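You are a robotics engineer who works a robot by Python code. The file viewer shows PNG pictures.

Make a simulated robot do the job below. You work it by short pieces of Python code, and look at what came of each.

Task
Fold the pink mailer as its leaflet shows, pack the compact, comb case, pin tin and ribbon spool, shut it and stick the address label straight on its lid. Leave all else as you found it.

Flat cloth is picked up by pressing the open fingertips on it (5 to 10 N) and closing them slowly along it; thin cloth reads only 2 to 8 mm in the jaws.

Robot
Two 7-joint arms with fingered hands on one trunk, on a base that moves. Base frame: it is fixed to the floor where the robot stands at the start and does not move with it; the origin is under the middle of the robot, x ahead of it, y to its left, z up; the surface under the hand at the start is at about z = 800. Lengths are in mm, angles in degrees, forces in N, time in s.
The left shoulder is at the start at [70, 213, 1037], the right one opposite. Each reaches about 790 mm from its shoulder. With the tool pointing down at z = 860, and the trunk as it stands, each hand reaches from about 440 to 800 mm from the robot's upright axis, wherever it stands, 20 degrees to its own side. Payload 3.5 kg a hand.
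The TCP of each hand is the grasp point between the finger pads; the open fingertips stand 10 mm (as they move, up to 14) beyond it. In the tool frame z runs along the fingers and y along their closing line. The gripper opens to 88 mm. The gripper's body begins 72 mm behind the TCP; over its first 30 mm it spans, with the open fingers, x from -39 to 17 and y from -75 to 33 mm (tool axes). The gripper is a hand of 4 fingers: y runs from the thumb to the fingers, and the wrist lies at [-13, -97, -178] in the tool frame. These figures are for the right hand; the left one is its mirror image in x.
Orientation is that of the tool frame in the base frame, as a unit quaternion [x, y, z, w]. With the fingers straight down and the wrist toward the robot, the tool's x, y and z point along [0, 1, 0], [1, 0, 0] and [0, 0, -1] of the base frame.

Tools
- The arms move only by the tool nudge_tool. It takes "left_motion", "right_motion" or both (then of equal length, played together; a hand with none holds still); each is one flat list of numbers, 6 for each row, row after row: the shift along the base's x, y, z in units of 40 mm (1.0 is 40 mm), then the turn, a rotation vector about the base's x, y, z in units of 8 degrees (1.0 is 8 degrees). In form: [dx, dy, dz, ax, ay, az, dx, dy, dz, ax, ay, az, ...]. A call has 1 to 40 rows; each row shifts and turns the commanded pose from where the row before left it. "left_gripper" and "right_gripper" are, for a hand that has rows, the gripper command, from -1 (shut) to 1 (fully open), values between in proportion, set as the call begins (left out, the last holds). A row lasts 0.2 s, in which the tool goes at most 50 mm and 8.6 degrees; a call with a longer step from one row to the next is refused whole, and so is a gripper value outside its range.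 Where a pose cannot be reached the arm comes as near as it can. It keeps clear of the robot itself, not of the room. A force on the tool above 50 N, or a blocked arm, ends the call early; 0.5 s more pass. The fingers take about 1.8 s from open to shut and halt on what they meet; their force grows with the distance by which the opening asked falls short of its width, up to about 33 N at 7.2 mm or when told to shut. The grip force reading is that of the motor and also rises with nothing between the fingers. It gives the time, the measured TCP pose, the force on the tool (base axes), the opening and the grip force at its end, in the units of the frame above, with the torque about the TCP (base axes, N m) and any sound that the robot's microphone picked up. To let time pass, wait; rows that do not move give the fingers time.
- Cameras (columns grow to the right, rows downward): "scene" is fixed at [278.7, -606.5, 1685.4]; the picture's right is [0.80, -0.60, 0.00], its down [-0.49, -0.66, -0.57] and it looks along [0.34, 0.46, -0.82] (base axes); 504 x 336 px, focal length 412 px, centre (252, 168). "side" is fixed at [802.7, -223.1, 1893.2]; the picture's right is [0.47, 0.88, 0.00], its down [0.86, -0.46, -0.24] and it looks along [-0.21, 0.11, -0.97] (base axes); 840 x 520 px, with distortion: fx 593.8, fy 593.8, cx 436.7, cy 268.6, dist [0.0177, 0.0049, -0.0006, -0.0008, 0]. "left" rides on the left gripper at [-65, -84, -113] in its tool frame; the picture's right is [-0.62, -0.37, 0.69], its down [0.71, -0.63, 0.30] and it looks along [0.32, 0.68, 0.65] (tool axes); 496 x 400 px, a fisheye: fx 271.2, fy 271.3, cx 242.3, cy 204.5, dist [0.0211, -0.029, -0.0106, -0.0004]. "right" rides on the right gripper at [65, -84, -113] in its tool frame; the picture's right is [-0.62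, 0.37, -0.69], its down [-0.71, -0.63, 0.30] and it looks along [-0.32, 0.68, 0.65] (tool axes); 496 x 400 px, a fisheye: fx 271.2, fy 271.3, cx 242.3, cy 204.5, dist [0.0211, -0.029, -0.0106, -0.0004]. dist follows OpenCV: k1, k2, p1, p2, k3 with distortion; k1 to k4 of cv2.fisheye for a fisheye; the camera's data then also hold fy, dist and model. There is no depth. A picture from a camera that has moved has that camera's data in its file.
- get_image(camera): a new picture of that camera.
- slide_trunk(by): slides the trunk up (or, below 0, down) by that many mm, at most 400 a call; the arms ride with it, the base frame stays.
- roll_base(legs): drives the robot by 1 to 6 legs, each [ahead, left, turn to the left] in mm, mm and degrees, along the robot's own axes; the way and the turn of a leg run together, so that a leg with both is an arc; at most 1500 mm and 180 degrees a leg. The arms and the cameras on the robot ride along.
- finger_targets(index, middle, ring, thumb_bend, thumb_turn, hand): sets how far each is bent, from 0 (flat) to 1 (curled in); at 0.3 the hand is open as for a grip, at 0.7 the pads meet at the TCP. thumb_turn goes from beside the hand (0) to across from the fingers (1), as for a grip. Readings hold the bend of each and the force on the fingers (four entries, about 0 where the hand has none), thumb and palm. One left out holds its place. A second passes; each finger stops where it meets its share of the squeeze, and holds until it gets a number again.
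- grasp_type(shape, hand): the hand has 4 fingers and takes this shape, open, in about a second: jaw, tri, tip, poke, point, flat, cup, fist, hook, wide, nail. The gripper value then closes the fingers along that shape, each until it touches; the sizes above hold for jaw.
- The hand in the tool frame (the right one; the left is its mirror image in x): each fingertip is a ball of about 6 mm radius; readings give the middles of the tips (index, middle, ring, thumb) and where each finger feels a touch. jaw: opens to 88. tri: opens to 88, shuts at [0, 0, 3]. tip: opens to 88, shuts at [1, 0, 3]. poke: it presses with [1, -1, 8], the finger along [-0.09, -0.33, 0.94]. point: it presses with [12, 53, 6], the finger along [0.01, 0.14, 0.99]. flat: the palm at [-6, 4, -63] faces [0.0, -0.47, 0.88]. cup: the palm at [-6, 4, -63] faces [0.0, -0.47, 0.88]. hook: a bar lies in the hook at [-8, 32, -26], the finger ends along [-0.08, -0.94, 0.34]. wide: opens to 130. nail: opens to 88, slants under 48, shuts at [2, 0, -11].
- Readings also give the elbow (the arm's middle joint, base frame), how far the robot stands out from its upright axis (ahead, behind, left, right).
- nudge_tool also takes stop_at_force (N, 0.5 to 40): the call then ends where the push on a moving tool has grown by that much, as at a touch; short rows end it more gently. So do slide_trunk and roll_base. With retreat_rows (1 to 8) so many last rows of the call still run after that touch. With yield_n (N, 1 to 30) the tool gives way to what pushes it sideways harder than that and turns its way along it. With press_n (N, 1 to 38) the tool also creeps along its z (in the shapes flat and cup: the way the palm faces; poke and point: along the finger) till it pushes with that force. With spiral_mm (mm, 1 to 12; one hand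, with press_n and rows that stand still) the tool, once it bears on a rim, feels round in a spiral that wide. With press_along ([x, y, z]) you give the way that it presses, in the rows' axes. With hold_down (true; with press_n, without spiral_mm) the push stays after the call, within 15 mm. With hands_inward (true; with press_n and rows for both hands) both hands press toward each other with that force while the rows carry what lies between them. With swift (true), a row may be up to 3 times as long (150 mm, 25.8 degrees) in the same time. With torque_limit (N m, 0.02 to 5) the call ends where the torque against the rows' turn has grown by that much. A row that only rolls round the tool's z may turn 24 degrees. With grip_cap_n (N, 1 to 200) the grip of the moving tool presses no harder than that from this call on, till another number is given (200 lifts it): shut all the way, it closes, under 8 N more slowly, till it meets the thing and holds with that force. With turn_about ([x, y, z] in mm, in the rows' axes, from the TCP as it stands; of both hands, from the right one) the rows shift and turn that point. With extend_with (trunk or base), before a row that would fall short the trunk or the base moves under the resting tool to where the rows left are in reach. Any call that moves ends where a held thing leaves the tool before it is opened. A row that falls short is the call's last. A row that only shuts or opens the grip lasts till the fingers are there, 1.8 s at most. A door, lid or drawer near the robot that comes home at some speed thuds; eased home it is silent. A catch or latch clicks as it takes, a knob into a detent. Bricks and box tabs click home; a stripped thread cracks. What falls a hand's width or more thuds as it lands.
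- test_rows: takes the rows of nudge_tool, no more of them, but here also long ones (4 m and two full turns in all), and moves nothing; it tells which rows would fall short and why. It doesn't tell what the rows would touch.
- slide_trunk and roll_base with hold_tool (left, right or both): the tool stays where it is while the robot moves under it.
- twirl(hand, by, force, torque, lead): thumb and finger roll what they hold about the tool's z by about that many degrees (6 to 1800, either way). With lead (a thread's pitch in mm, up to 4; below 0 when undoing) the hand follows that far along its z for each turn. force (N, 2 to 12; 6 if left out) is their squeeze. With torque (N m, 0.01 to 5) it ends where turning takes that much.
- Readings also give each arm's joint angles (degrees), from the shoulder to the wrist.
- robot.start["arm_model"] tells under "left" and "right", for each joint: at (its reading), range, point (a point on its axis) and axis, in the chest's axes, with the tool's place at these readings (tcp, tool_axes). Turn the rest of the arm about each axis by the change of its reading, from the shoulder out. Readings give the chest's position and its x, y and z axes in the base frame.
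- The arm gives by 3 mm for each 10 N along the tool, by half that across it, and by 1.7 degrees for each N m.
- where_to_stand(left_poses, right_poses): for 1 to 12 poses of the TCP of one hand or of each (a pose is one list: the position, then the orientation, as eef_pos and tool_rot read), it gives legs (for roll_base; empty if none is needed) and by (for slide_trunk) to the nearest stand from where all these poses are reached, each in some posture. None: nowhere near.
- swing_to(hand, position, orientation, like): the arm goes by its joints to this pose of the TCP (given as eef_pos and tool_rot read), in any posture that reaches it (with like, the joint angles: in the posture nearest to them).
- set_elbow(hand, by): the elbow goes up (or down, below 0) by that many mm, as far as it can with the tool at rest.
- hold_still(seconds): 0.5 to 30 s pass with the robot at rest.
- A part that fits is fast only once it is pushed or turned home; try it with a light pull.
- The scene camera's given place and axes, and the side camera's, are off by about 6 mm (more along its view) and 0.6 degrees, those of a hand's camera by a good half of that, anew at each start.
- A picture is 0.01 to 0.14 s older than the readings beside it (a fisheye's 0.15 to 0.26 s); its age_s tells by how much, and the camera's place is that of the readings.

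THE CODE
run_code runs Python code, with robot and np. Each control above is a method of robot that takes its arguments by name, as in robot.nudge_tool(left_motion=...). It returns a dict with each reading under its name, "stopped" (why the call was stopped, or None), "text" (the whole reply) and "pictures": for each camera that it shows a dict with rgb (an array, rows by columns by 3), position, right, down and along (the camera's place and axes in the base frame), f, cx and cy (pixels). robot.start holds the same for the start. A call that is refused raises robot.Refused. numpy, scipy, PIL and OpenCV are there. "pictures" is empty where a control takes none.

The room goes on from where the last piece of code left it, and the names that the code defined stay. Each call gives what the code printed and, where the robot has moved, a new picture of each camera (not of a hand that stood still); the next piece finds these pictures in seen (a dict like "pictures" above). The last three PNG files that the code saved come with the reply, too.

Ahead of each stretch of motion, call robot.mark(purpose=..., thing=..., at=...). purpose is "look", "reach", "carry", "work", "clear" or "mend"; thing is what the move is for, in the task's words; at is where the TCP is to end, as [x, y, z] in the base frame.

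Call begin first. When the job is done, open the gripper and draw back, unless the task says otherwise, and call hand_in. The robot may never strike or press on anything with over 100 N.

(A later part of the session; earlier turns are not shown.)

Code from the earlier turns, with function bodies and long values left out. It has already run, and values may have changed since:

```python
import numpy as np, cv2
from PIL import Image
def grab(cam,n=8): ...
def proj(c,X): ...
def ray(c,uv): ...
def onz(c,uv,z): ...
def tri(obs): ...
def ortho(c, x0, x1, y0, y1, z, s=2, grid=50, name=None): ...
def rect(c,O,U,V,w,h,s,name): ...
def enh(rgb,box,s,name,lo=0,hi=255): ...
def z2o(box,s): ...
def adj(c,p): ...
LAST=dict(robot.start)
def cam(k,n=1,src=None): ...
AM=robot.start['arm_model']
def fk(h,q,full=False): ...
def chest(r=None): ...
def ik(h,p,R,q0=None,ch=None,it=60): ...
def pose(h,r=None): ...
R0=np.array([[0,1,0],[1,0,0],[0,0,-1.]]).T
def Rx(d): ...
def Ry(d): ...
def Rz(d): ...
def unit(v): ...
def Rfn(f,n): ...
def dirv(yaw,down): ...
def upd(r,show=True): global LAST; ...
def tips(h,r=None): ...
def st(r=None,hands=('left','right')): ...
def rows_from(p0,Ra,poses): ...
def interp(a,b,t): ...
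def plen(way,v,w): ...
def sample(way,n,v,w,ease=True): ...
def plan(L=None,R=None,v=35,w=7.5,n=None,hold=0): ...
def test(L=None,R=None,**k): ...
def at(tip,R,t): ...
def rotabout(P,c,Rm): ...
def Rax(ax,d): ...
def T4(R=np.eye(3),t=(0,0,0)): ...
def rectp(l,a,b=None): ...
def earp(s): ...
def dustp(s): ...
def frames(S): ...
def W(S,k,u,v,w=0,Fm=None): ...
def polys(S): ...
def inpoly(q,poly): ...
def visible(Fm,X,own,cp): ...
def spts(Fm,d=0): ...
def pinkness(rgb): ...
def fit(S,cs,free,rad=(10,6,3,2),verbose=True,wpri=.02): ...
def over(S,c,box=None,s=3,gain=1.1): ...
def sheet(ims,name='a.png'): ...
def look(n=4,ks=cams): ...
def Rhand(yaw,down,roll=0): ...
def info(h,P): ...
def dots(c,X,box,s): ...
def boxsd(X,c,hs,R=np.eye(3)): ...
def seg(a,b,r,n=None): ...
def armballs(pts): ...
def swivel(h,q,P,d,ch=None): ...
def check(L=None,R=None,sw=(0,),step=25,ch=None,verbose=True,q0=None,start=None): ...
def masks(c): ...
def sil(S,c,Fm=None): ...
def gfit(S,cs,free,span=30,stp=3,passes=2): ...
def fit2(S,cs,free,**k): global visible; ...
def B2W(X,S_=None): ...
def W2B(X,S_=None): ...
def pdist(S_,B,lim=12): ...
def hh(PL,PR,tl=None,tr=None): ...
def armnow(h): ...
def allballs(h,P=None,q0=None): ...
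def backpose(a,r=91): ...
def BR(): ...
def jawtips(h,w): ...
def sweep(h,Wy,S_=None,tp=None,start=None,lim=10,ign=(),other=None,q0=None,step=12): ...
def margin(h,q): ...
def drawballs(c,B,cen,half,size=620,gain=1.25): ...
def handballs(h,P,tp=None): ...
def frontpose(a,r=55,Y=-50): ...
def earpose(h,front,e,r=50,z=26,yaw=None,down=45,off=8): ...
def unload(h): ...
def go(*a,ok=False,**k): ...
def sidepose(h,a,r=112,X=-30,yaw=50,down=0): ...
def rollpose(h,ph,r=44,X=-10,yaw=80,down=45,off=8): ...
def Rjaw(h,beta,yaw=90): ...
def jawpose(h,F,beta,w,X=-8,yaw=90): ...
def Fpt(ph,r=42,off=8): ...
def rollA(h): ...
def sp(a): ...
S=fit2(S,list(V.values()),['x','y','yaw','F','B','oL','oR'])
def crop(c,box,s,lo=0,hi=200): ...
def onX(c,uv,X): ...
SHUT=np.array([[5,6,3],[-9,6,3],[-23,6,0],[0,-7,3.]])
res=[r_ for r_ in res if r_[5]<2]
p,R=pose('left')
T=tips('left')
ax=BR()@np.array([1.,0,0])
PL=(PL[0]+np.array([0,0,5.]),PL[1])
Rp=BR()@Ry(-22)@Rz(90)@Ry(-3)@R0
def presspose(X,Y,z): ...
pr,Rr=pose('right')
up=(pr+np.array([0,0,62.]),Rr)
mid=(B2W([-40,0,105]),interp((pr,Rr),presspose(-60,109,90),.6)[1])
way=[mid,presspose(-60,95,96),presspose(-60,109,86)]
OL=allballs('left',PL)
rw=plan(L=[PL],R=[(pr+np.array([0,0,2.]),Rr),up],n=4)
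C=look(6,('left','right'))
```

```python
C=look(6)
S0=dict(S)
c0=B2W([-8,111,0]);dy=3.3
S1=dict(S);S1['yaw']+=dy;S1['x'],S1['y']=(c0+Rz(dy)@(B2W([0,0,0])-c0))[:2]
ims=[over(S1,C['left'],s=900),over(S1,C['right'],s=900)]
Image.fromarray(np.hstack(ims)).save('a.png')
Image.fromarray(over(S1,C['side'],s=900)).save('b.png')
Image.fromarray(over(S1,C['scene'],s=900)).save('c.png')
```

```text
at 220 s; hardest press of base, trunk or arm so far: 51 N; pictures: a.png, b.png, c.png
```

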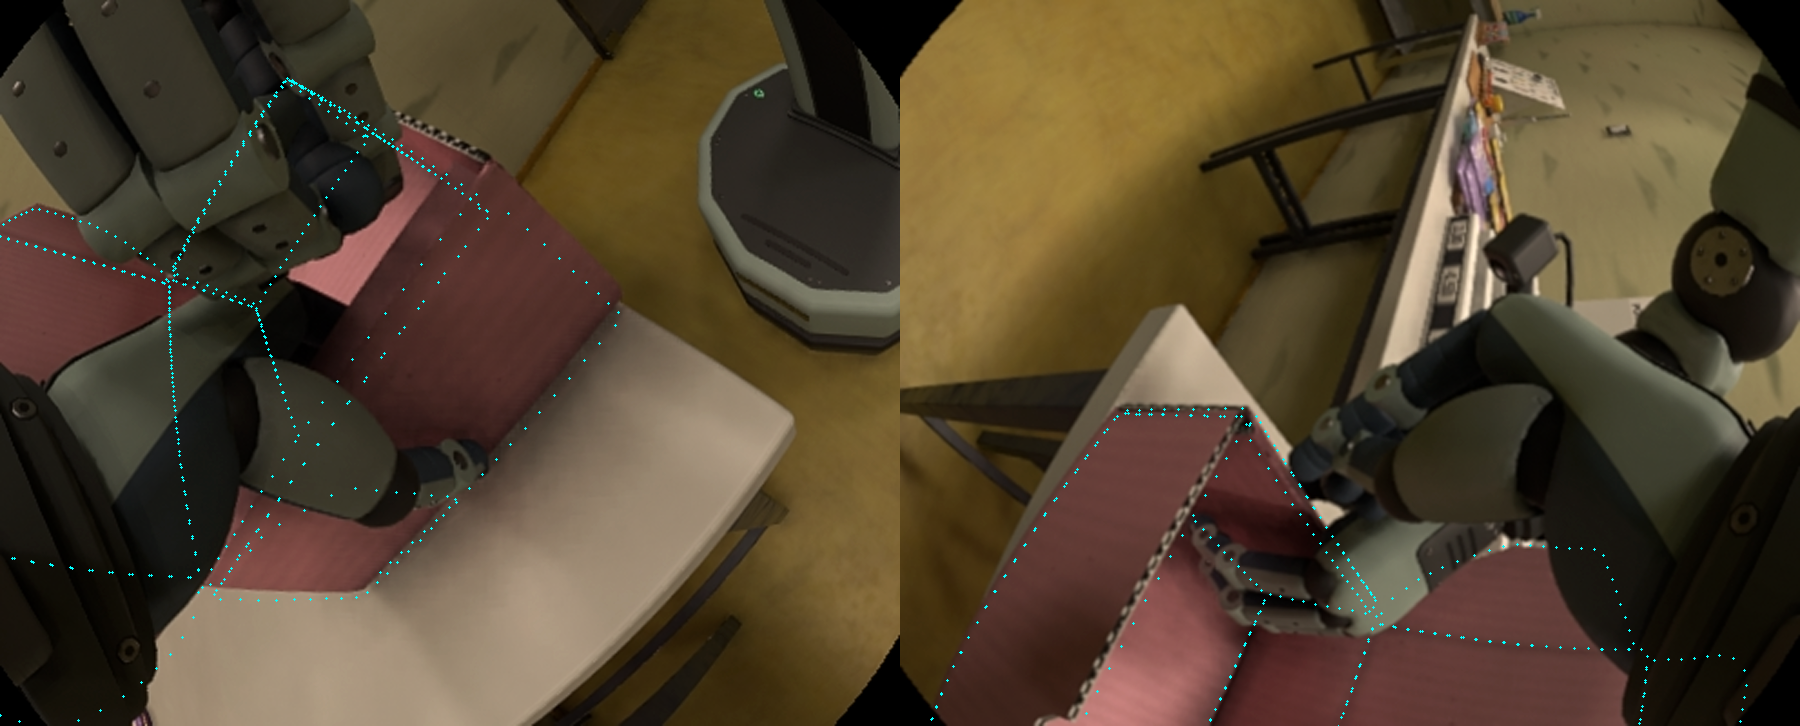

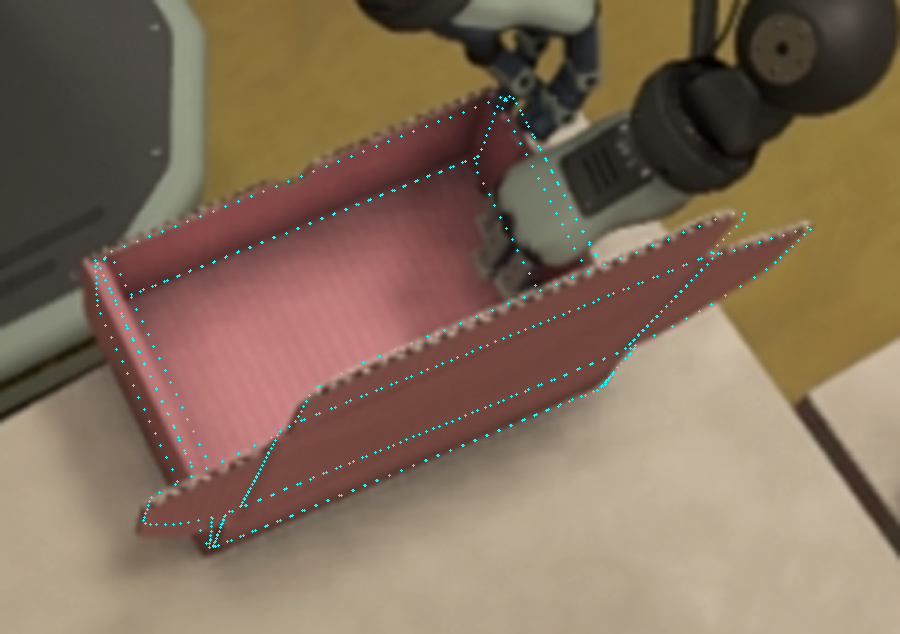

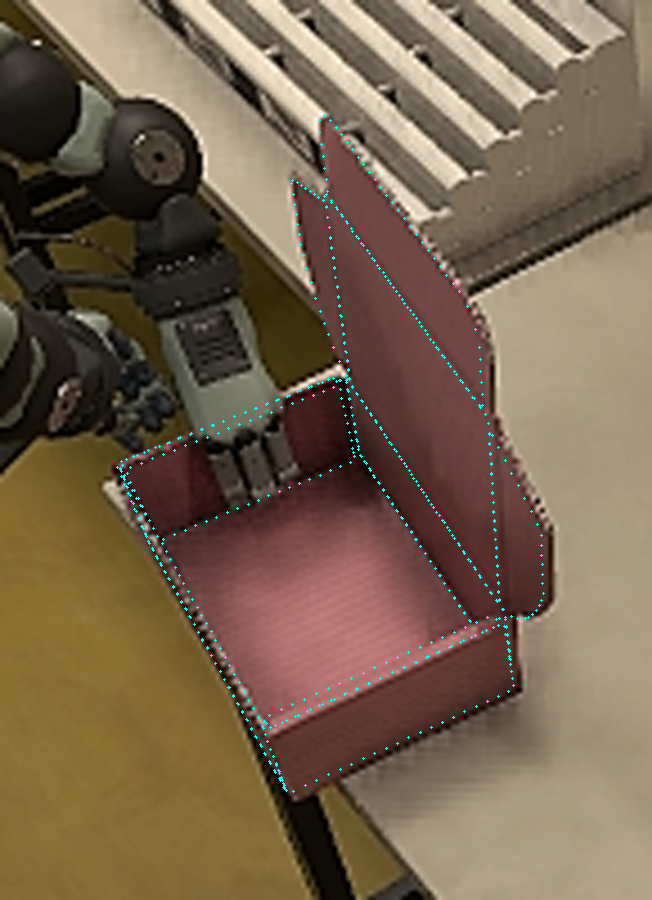

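```python
def mark_pts(c,box,s,pts,cols=None,hi=150):
    im=crop(c,box,s,0,hi).copy()
    for i,X in enumerate(pts):
        X=np.asarray(X,float);uv=(proj(c,X[None,:3])[0]-box[:2]+.5)*s-.5
        rad=3 if len(X)<4 else int(X[3]/np.linalg.norm(X[:3]-c['position'])*c['f']*s)
        cv2.circle(im,tuple(int(round(v)) for v in uv),rad,(cols[i] if cols else (0,255,255)),1)
    return im
T=tips('right');TL=tips('left')
pts=[np.r_[t,6] for t in T]+[np.r_[TL[3],6]]
sp=[B2W([X,Y,z],S1) for X in(-72,-60,-48,-36) for Y,z in((104,70),(113,67))]
a=mark_pts(C['left'],(160,50,310,200),6,pts+sp);b=mark_pts(C['right'],(160,190,280,310),7.5,pts+sp)
Image.fromarray(np.hstack([a,b])).save('a.png')
X,e=tri([(C['left'],np.array([243,95.])),(C['right'],np.array([190.5,234.]))]);print(W2B(X),W2B(X,S1),e)
```

```text
[-73.1 100.   73.4] [-73.6 103.8  73.4] [array([ 6.8, -2.1]), array([2.9, 4.1])]
at 220 s; hardest press of base, trunk or arm so far: 51 N; pictures: a.png
```

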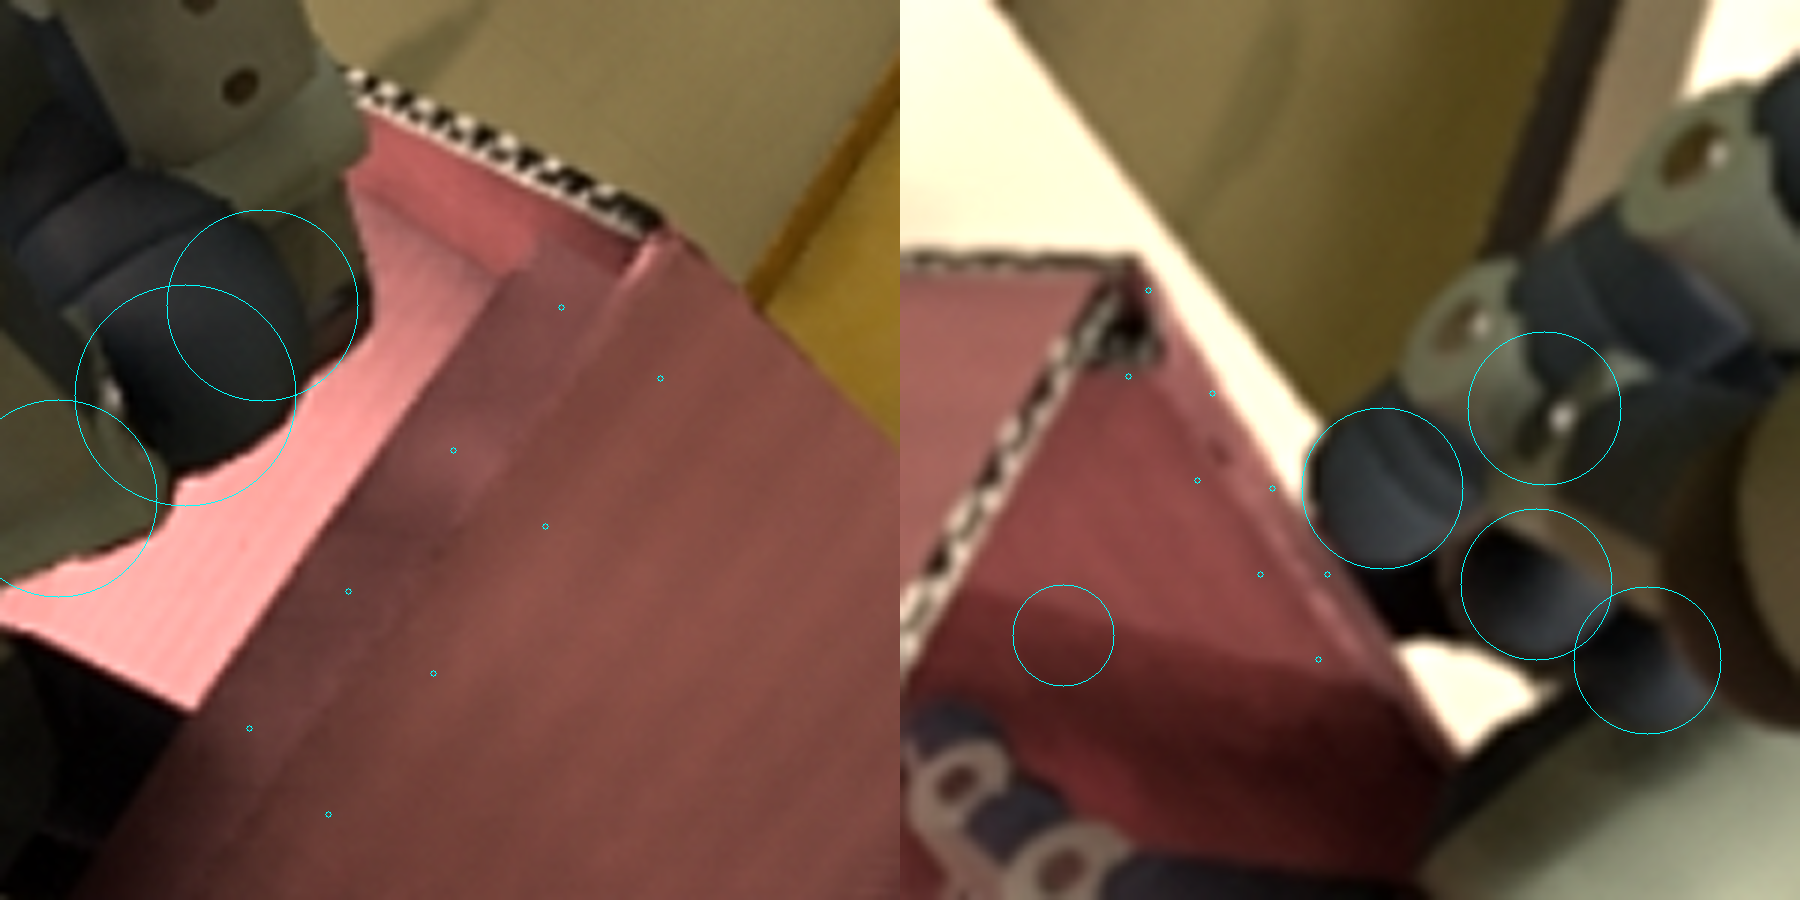

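```python
S=S1
p,R=pose('right');ey=BR()@np.array([0,1.,0])
robot.mark(purpose='mend',thing='left side wall of the pink mailer',at=(p+2*ey+[0,0,-13]).round().tolist())
go(R=[(p+2*ey+[0,0,-6],R),(p+2*ey+[0,0,-20],R)],n=6,hold=2,stop_at_force=20)
print(W2B(tips('left')));print(W2B(tips('right')),LAST['right_touch'])
C=look(6,('left','right'))
Image.fromarray(np.hstack([crop(C['left'],(160,50,310,200),6,0,150),crop(C['right'],(140,170,320,350),5,0,150)])).save('a.png')
```

```text
t 222.5 stopped: None
    right joints allow a turn about the tool's z of: [50.0, -50.0] | hardest press of base, trunk or arm so far: 51 N | stops so far: 1
   left [491.  245.9 819.6] F [ 1.3  0.6 -2.4] w 8.5 ff [2.5, 1.5, 1.3, 0.0, 6.0, 0.1] q [112, 20, 25, 76, -2, -48, -104]
   right [442.6 244.9 875.2] F [-0.2 -0.7  2. ] w 0.0 ff [3.2, 0.1, 0.1, 0.0, 0.0, 0.0] q [125, -12, 39, 96, 2, 8, -66]
[[-13.8 103.3  11.7]
 [  1.2 102.1  13. ]
 [ 15.6 103.   15.3]
 [ -6.9 121.1  14.1]]
[[-59.8 102.1  69.1]
 [-49.8 102.6  75.4]
 [-34.4 108.8  80. ]
 [-57.3 124.2  78.3]] [[5.5, 1.7, -4.2], None, None, None]
at 222 s; hardest press of base, trunk or arm so far: 51 N; pictures: scene, right, left, side, a.png
```

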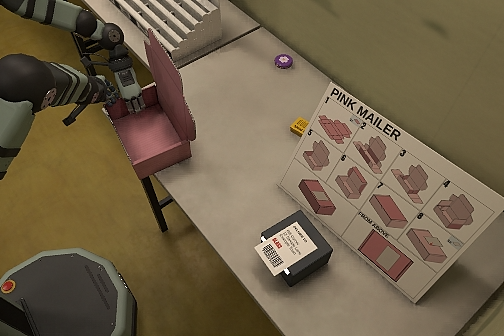

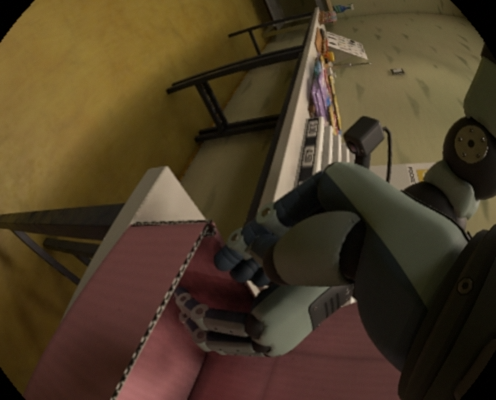

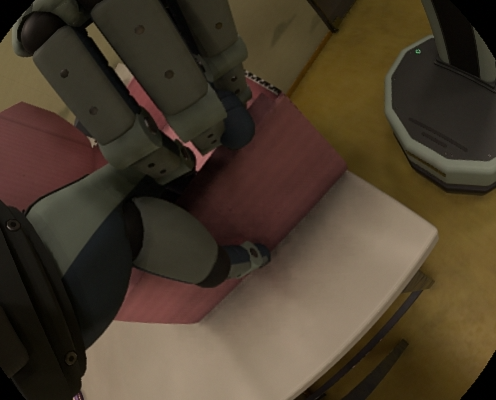

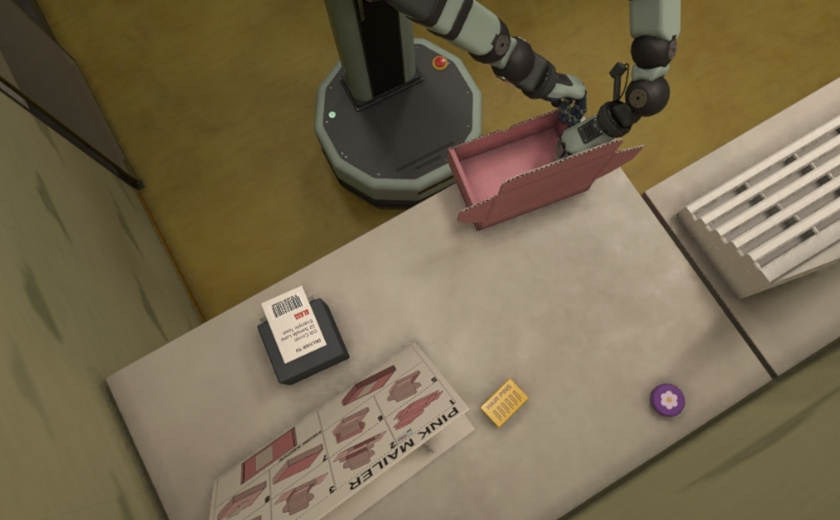

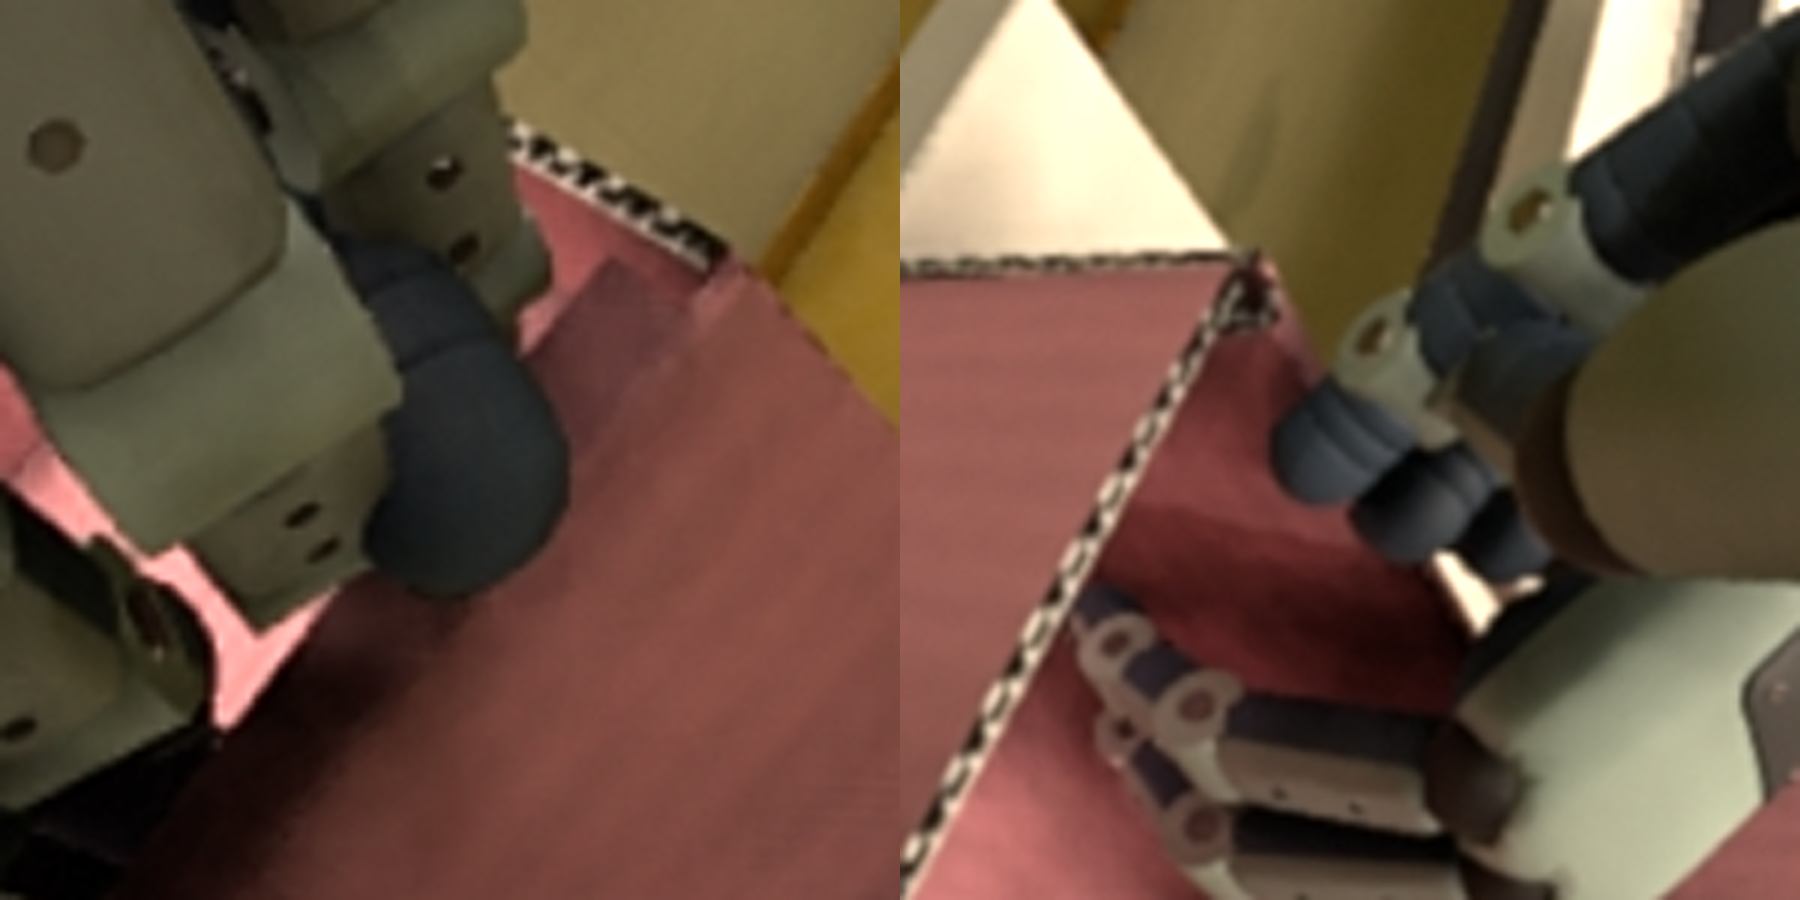

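```python
c0=B2W([-8,111,0]);dy=-3.0
S1=dict(S);S1['yaw']+=dy;S1['x'],S1['y']=(c0+Rz(dy)@(B2W([0,0,0])-c0))[:2];S=S1
TP40=np.array([[5,25.5,7.5],[-9,26,8],[-23.5,26,5],[0,-26.5,7.]])
Rp=BR()@Ry(-16)@Rz(90)@Ry(0)@R0
def presspose(X,Y,z): return (B2W([X,Y,z])-Rp@TP40[0],Rp)
p,R=pose('right')
way=[(p+[0,0,14],R),presspose(-60,106.5,87)]
OL=allballs('left')
sweep('right',[presspose(-60,106.5,74)],tp=TP40,start=way[1],other=OL)
robot.mark(purpose='mend',thing='left side wall of the pink mailer',at=way[-1][0].round().tolist())
go(R=way,rg=40,n=5,hold=1)
print(W2B(tips('left')));print(W2B(tips('right')),LAST['right_fingertips'])
C=look(6,('left','right'))
T=tips('right');pts=[np.r_[t,6] for t in T]
sp=[B2W([X,Y,z]) for X in(-72,-60,-48,-36) for Y,z in((104,72),(112,69))]
a=mark_pts(C['left'],(160,50,310,200),6,pts+sp);b=mark_pts(C['right'],(150,160,270,280),7.5,pts+sp)
Image.fromarray(np.hstack([a,b])).save('a.png')
```

```text
right q [127, -8, 39, 97, 3, -1, -64] {'sL': (-1, 29, [9, 60, -7], '@1.00'), 'iL': (0, 29, [-7, 60, -1], '@1.00'), 'other': (3, 47, 6, '@0.33'), 'F': (7, 29, [74, -106, 12], '@1.00'), 'eFL': (4, 29, [12, 74, 5], '@1.00'), 'oL': (5, 29, [74, 60, 9], '@1.00')}
t 224.2 stopped: None
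    right joints allow a turn about the tool's z of: [50.0, -60.0] | hardest press of base, trunk or arm so far: 51 N | stops so far: 1
   left [490.9 245.6 820.2] F [ 0.3 -0.1 -0.8] w 7.7 ff [3.2, 1.9, 1.0, 0.0, 6.1, 0.0] q [112, 20, 25, 76, -2, -48, -104]
   right [436.7 222.2 899.5] F [ 0.1 -0.7 -0.4] w 40.2 ff [0.0, 0.1, 0.1, 0.0, 0.0, 0.0] q [129, -7, 41, 97, 4, -2, -64]
[[-13.4 102.7  12.3]
 [  1.6 102.3  13.6]
 [ 15.9 103.9  15.9]
 [ -7.5 120.8  14.7]]
[[-62.6 107.2  91.4]
 [-47.8 108.   95.3]
 [-35.9 109.3 102.1]
 [-57.4  55.4  92.1]] [[5.4, 24.9, 2.8], [-9.9, 25.7, 3.2], [-23.2, 27.0, 0.0], [0.3, -26.9, 3.4]]
at 224 s; hardest press of base, trunk or arm so far: 51 N; pictures: scene, right, side, a.png
```

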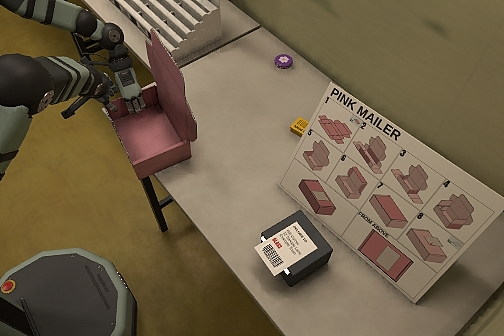

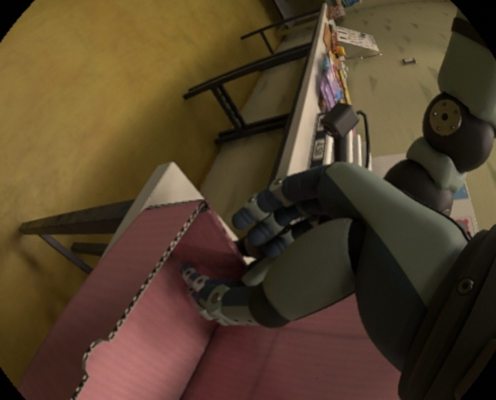

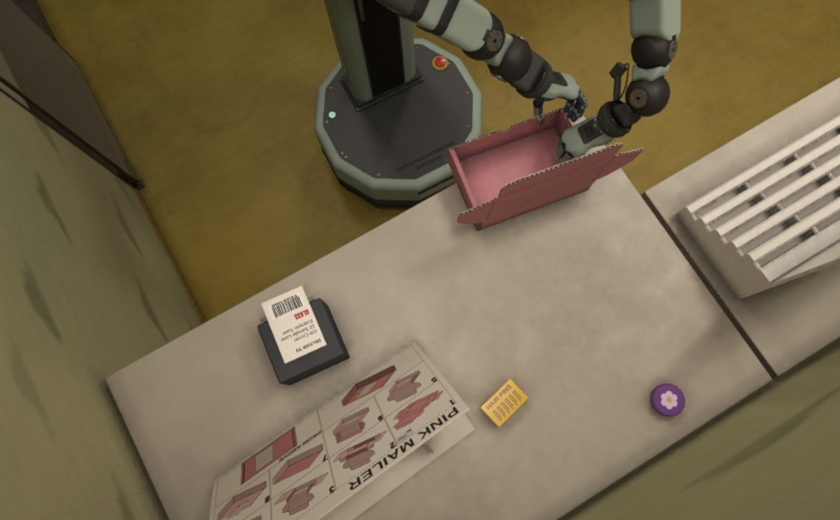

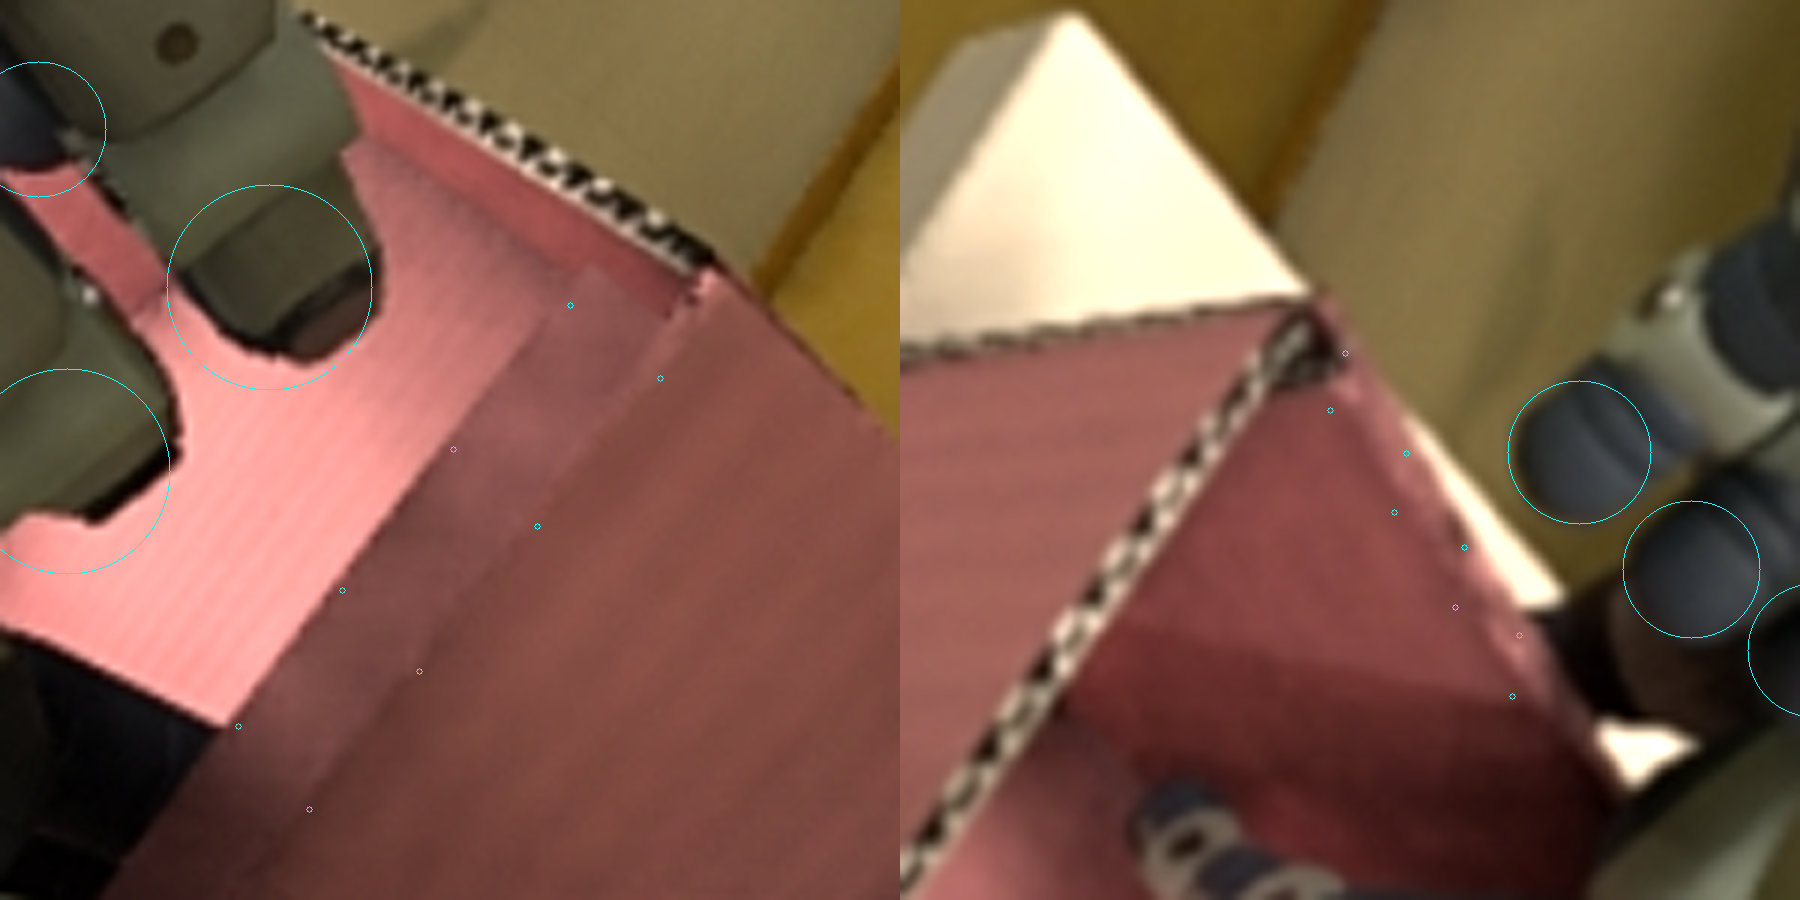

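```python
p,R=pose('right');d=BR()@np.array([2.,1.0,0])
robot.mark(purpose='mend',thing='left side wall of the pink mailer',at=(p+d+[0,0,-17]).round().tolist())
go(R=[(p+d+[0,0,-8],R),(p+d+[0,0,-23],R)],n=6,hold=2,stop_at_force=20)
print(W2B(tips('left')));print(W2B(tips('right')),LAST['right_touch'])
C=look(6,('left','right'))
Image.fromarray(np.hstack([crop(C['left'],(160,50,310,200),6,0,150),crop(C['right'],(140,170,320,350),5,0,150)])).save('a.png')
```

```text
t 225.9 stopped: None
    right joints allow a turn about the tool's z of: [50.0, -60.0] | hardest press of base, trunk or arm so far: 51 N | stops so far: 1
   left [491.3 245.1 820.7] F [ 1.4 -0.1 -3. ] w 8.7 ff [3.2, 2.6, 0.7, 0.0, 6.3, 0.0] q [112, 20, 25, 76, -2, -48, -104]
   right [438.9 223.8 880.4] F [-0.2  2.6  9.9] w 40.1 ff [9.6, 0.0, 0.0, 0.1, 0.1, 0.1] q [126, -8, 39, 96, 3, 0, -65]
[[-13.  102.2  12.8]
 [  2.  101.8  14.1]
 [ 15.7 102.2  14.9]
 [ -7.  120.4  15.2]]
[[-57.8 111.2  71. ]
 [-45.8 110.   76.4]
 [-34.  111.2  83.3]
 [-55.4  57.4  72.8]] [[5.5, 26.5, 9.1], None, None, None]
at 226 s; hardest press of base, trunk or arm so far: 51 N; pictures: scene, right, side, a.png
```

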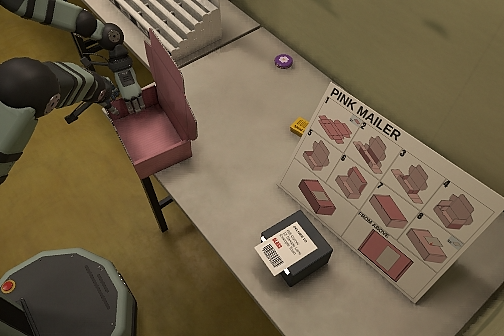

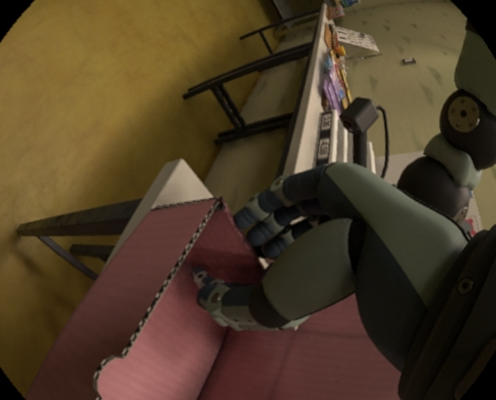

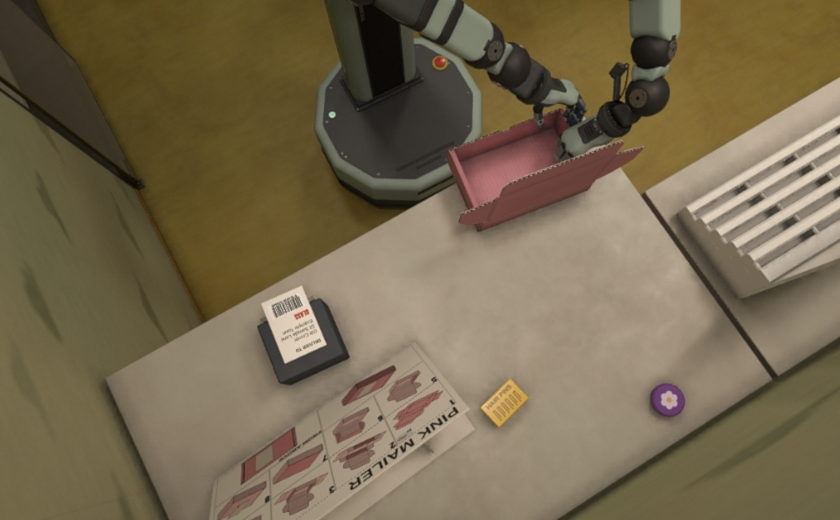

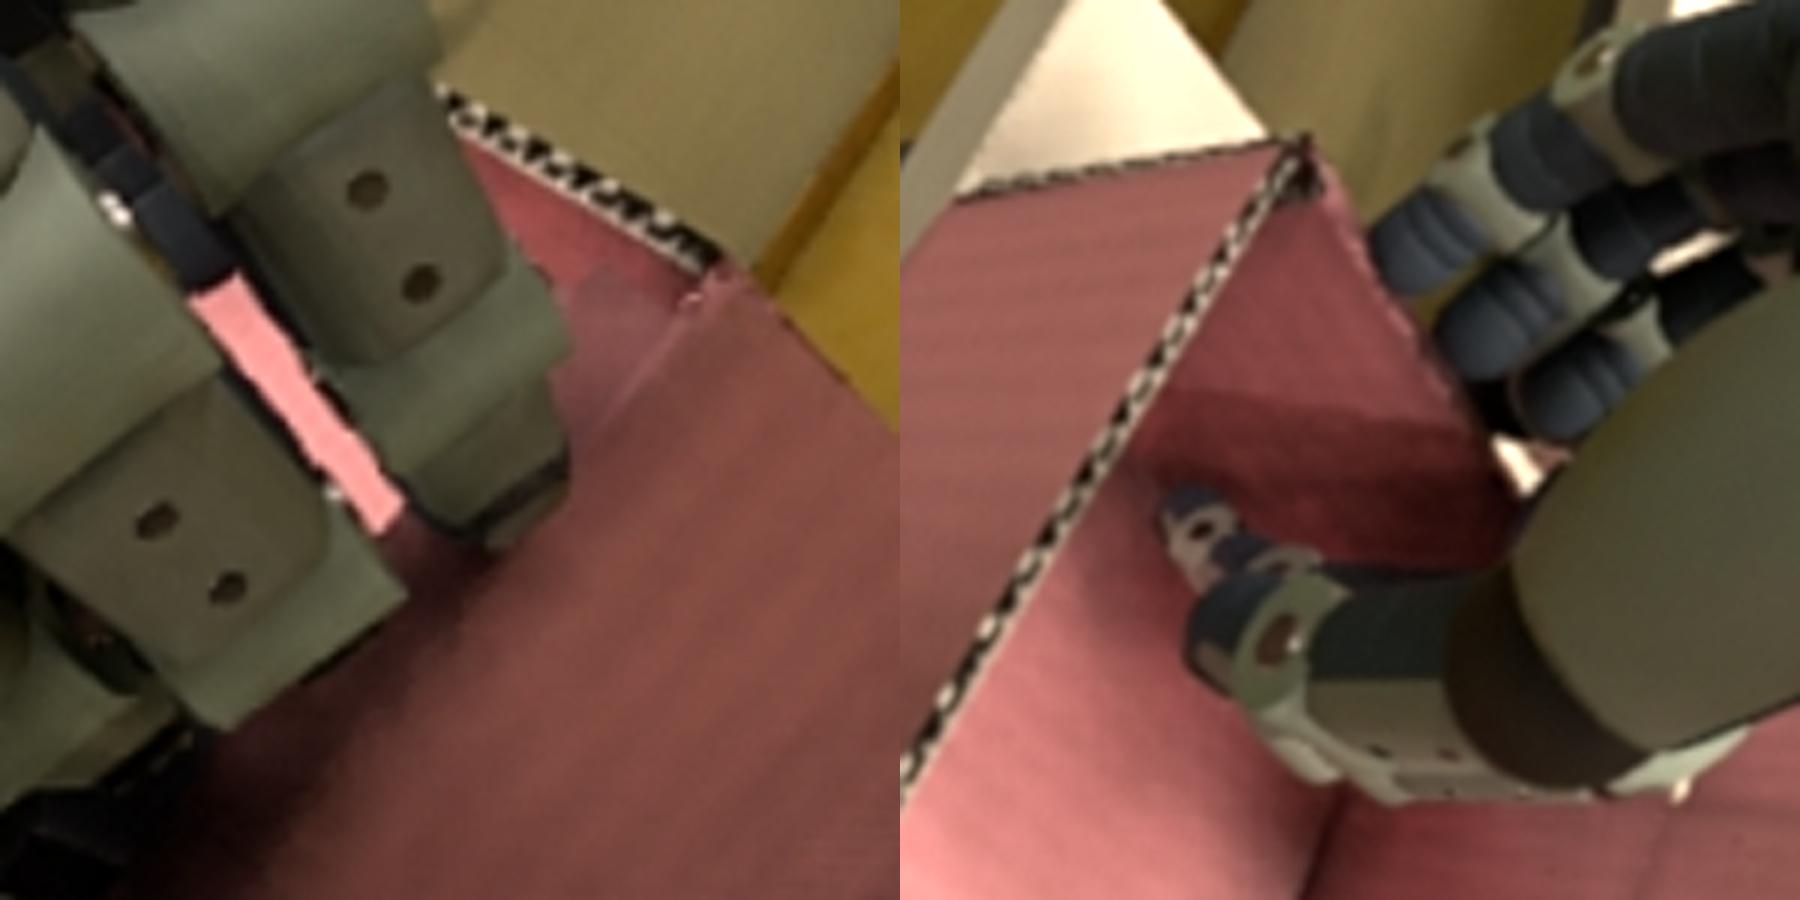

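```python
p,R=pose('right');ey=BR()@np.array([0,1.,0]);u=unload('right')
rows=rows_from(p,R,[(p+[0,0,6.5],R),(p+[0,0,7]-4.2*ey,R),(p+[0,0,1]-4.2*ey,R),(p+[0,0,-2]-4.2*ey,R),(p+[0,0,-4]-4.2*ey,R)])+[0.]*12
r=upd(robot.nudge_tool(right_motion=rows))
print(W2B(tips('left')));print(W2B(tips('right')),LAST['right_touch'])
C=look(6,('left','right'))
Image.fromarray(np.hstack([crop(C['left'],(160,50,310,200),6,0,150),crop(C['right'],(140,170,320,350),5,0,150)])).save('a.png')
```

```text
t 227.8 stopped: None
    right joints allow a turn about the tool's z of: [50.0, -60.0] | hardest press of base, trunk or arm so far: 51 N | stops so far: 1
   left [491.2 244.7 820.8] F [ 1.9 -0.2 -4.1] w 8.7 ff [3.5, 2.0, 0.5, 0.1, 5.4, 0.0] q [112, 20, 25, 76, -2, -48, -104]
   right [440.4 219.6 880.7] F [ 0.1  1.2 15. ] w 40.2 ff [15.1, 0.0, 0.1, 0.0, 0.1, 0.0] q [126, -8, 39, 96, 2, 0, -66]
[[-11.9 100.3  13.6]
 [  0.8 103.3  14. ]
 [ 15.1 102.8  15.6]
 [ -8.6 119.7  14.9]]
[[-58.2 105.8  73. ]
 [-43.7 106.   76.9]
 [-31.8 107.2  83.7]
 [-53.4  53.5  72.8]] [[7.1, 25.8, 9.0], None, None, None]
at 228 s; hardest press of base, trunk or arm so far: 51 N; pictures: scene, right, side, a.png
```

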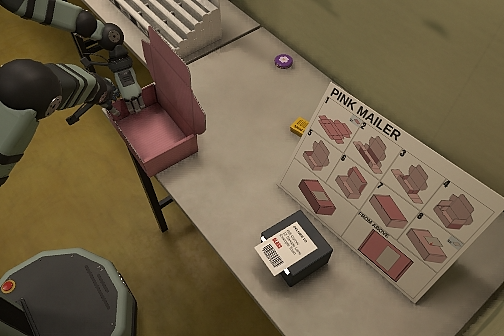

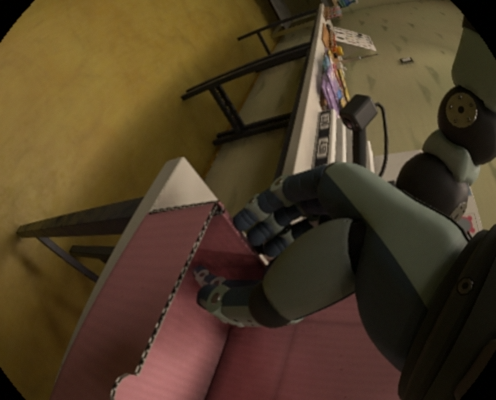

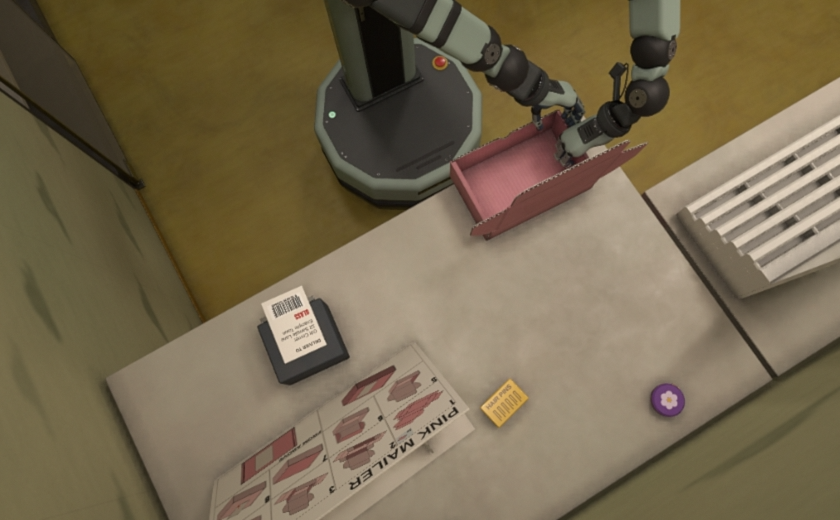

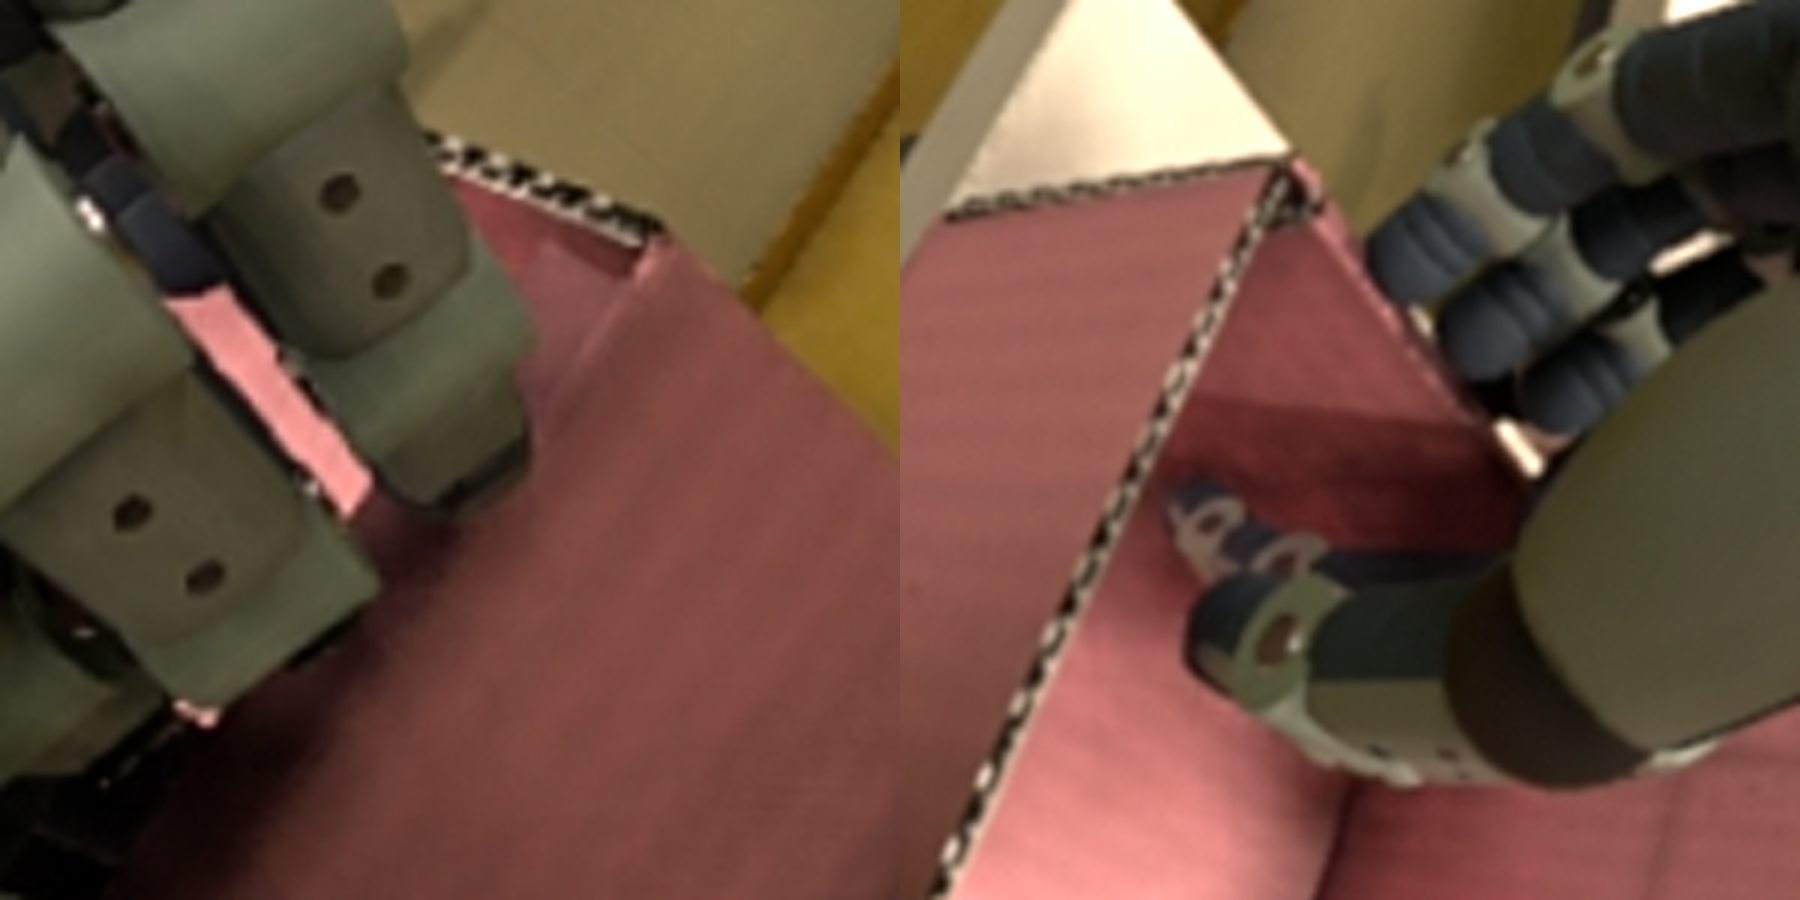

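```python
c0=B2W([-8,111,0]);dy=6.0
S1=dict(S);S1['yaw']+=dy;S1['x'],S1['y']=(c0+Rz(dy)@(B2W([0,0,0])-c0))[:2]
C=look(20,('left','right'));Cf=look(4,('side','scene'))
S1=fit2(S1,[Cf['side'],Cf['scene'],C['right']],['x','y','yaw','F','B','lid','oL'])
S1=S1[0] if isinstance(S1,tuple) else S1
print({k:round(v,1) for k,v in S1.items()})
box=(200,190,250,240);s=18
im=crop(C['right'],box,s,0,170).copy();im2=im.copy()
def line(im,c,A,B,box,s,col):
    uv=(proj(c,np.array([A,B]))-box[:2]+.5)*s-.5;cv2.line(im,tuple(uv[0].round().astype(int).tolist()),tuple(uv[1].round().astype(int).tolist()),col,1)
for A,B,col in (([-70,114,67],[-70,106,67],(0,255,255)),([-70,106,67],[-70,106,50],(0,255,255)),([-73,114,67],[-73,114,50],(0,255,0)),([-70,106,67],[-40,106,67],(255,255,0)),([-73,114,67],[-40,114,67],(255,255,0)),([-73,112,68],[-73,90,68],(255,0,255))):
    line(im2,C['right'],B2W(A,S1),B2W(B,S1),box,s,col)
Image.fromarray(np.hstack([im,im2])).save('a.png')
Image.fromarray(np.hstack([over(S1,C['right'],s=900),over(S1,C['left'],s=900)])).save('b.png')
print(W2B(C['right']['position'],S1))
```

```text
{'x': 493.9, 'y': 129.1, 'yaw': -1.5, 'F': 88.6, 'B': 85.6, 'lid': 0.2, 'oL': 88.0} n [435, 523, 149] med 0.46
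{'F': 88.6, 'B': 85.6, 'eFL': 92.3, 'eFR': 89.6, 'eBL': 85.5, 'eBR': 88.6, 'lid': 0.2, 'dL': 0, 'dR': 0, 'tuck': 0, 'oL': 88.0, 'sL': 90, 'iL': 90, 'oR': 87.2, 'sR': 90, 'iR': 90, 'x': 493.9, 'y': 129.1, 'z': 804.0, 'rx': 0, 'ry': 0, 'yaw': -1.5}
[-160.    16.2  163.4]
at 228 s; hardest press of base, trunk or arm so far: 51 N; pictures: a.png, b.png
```

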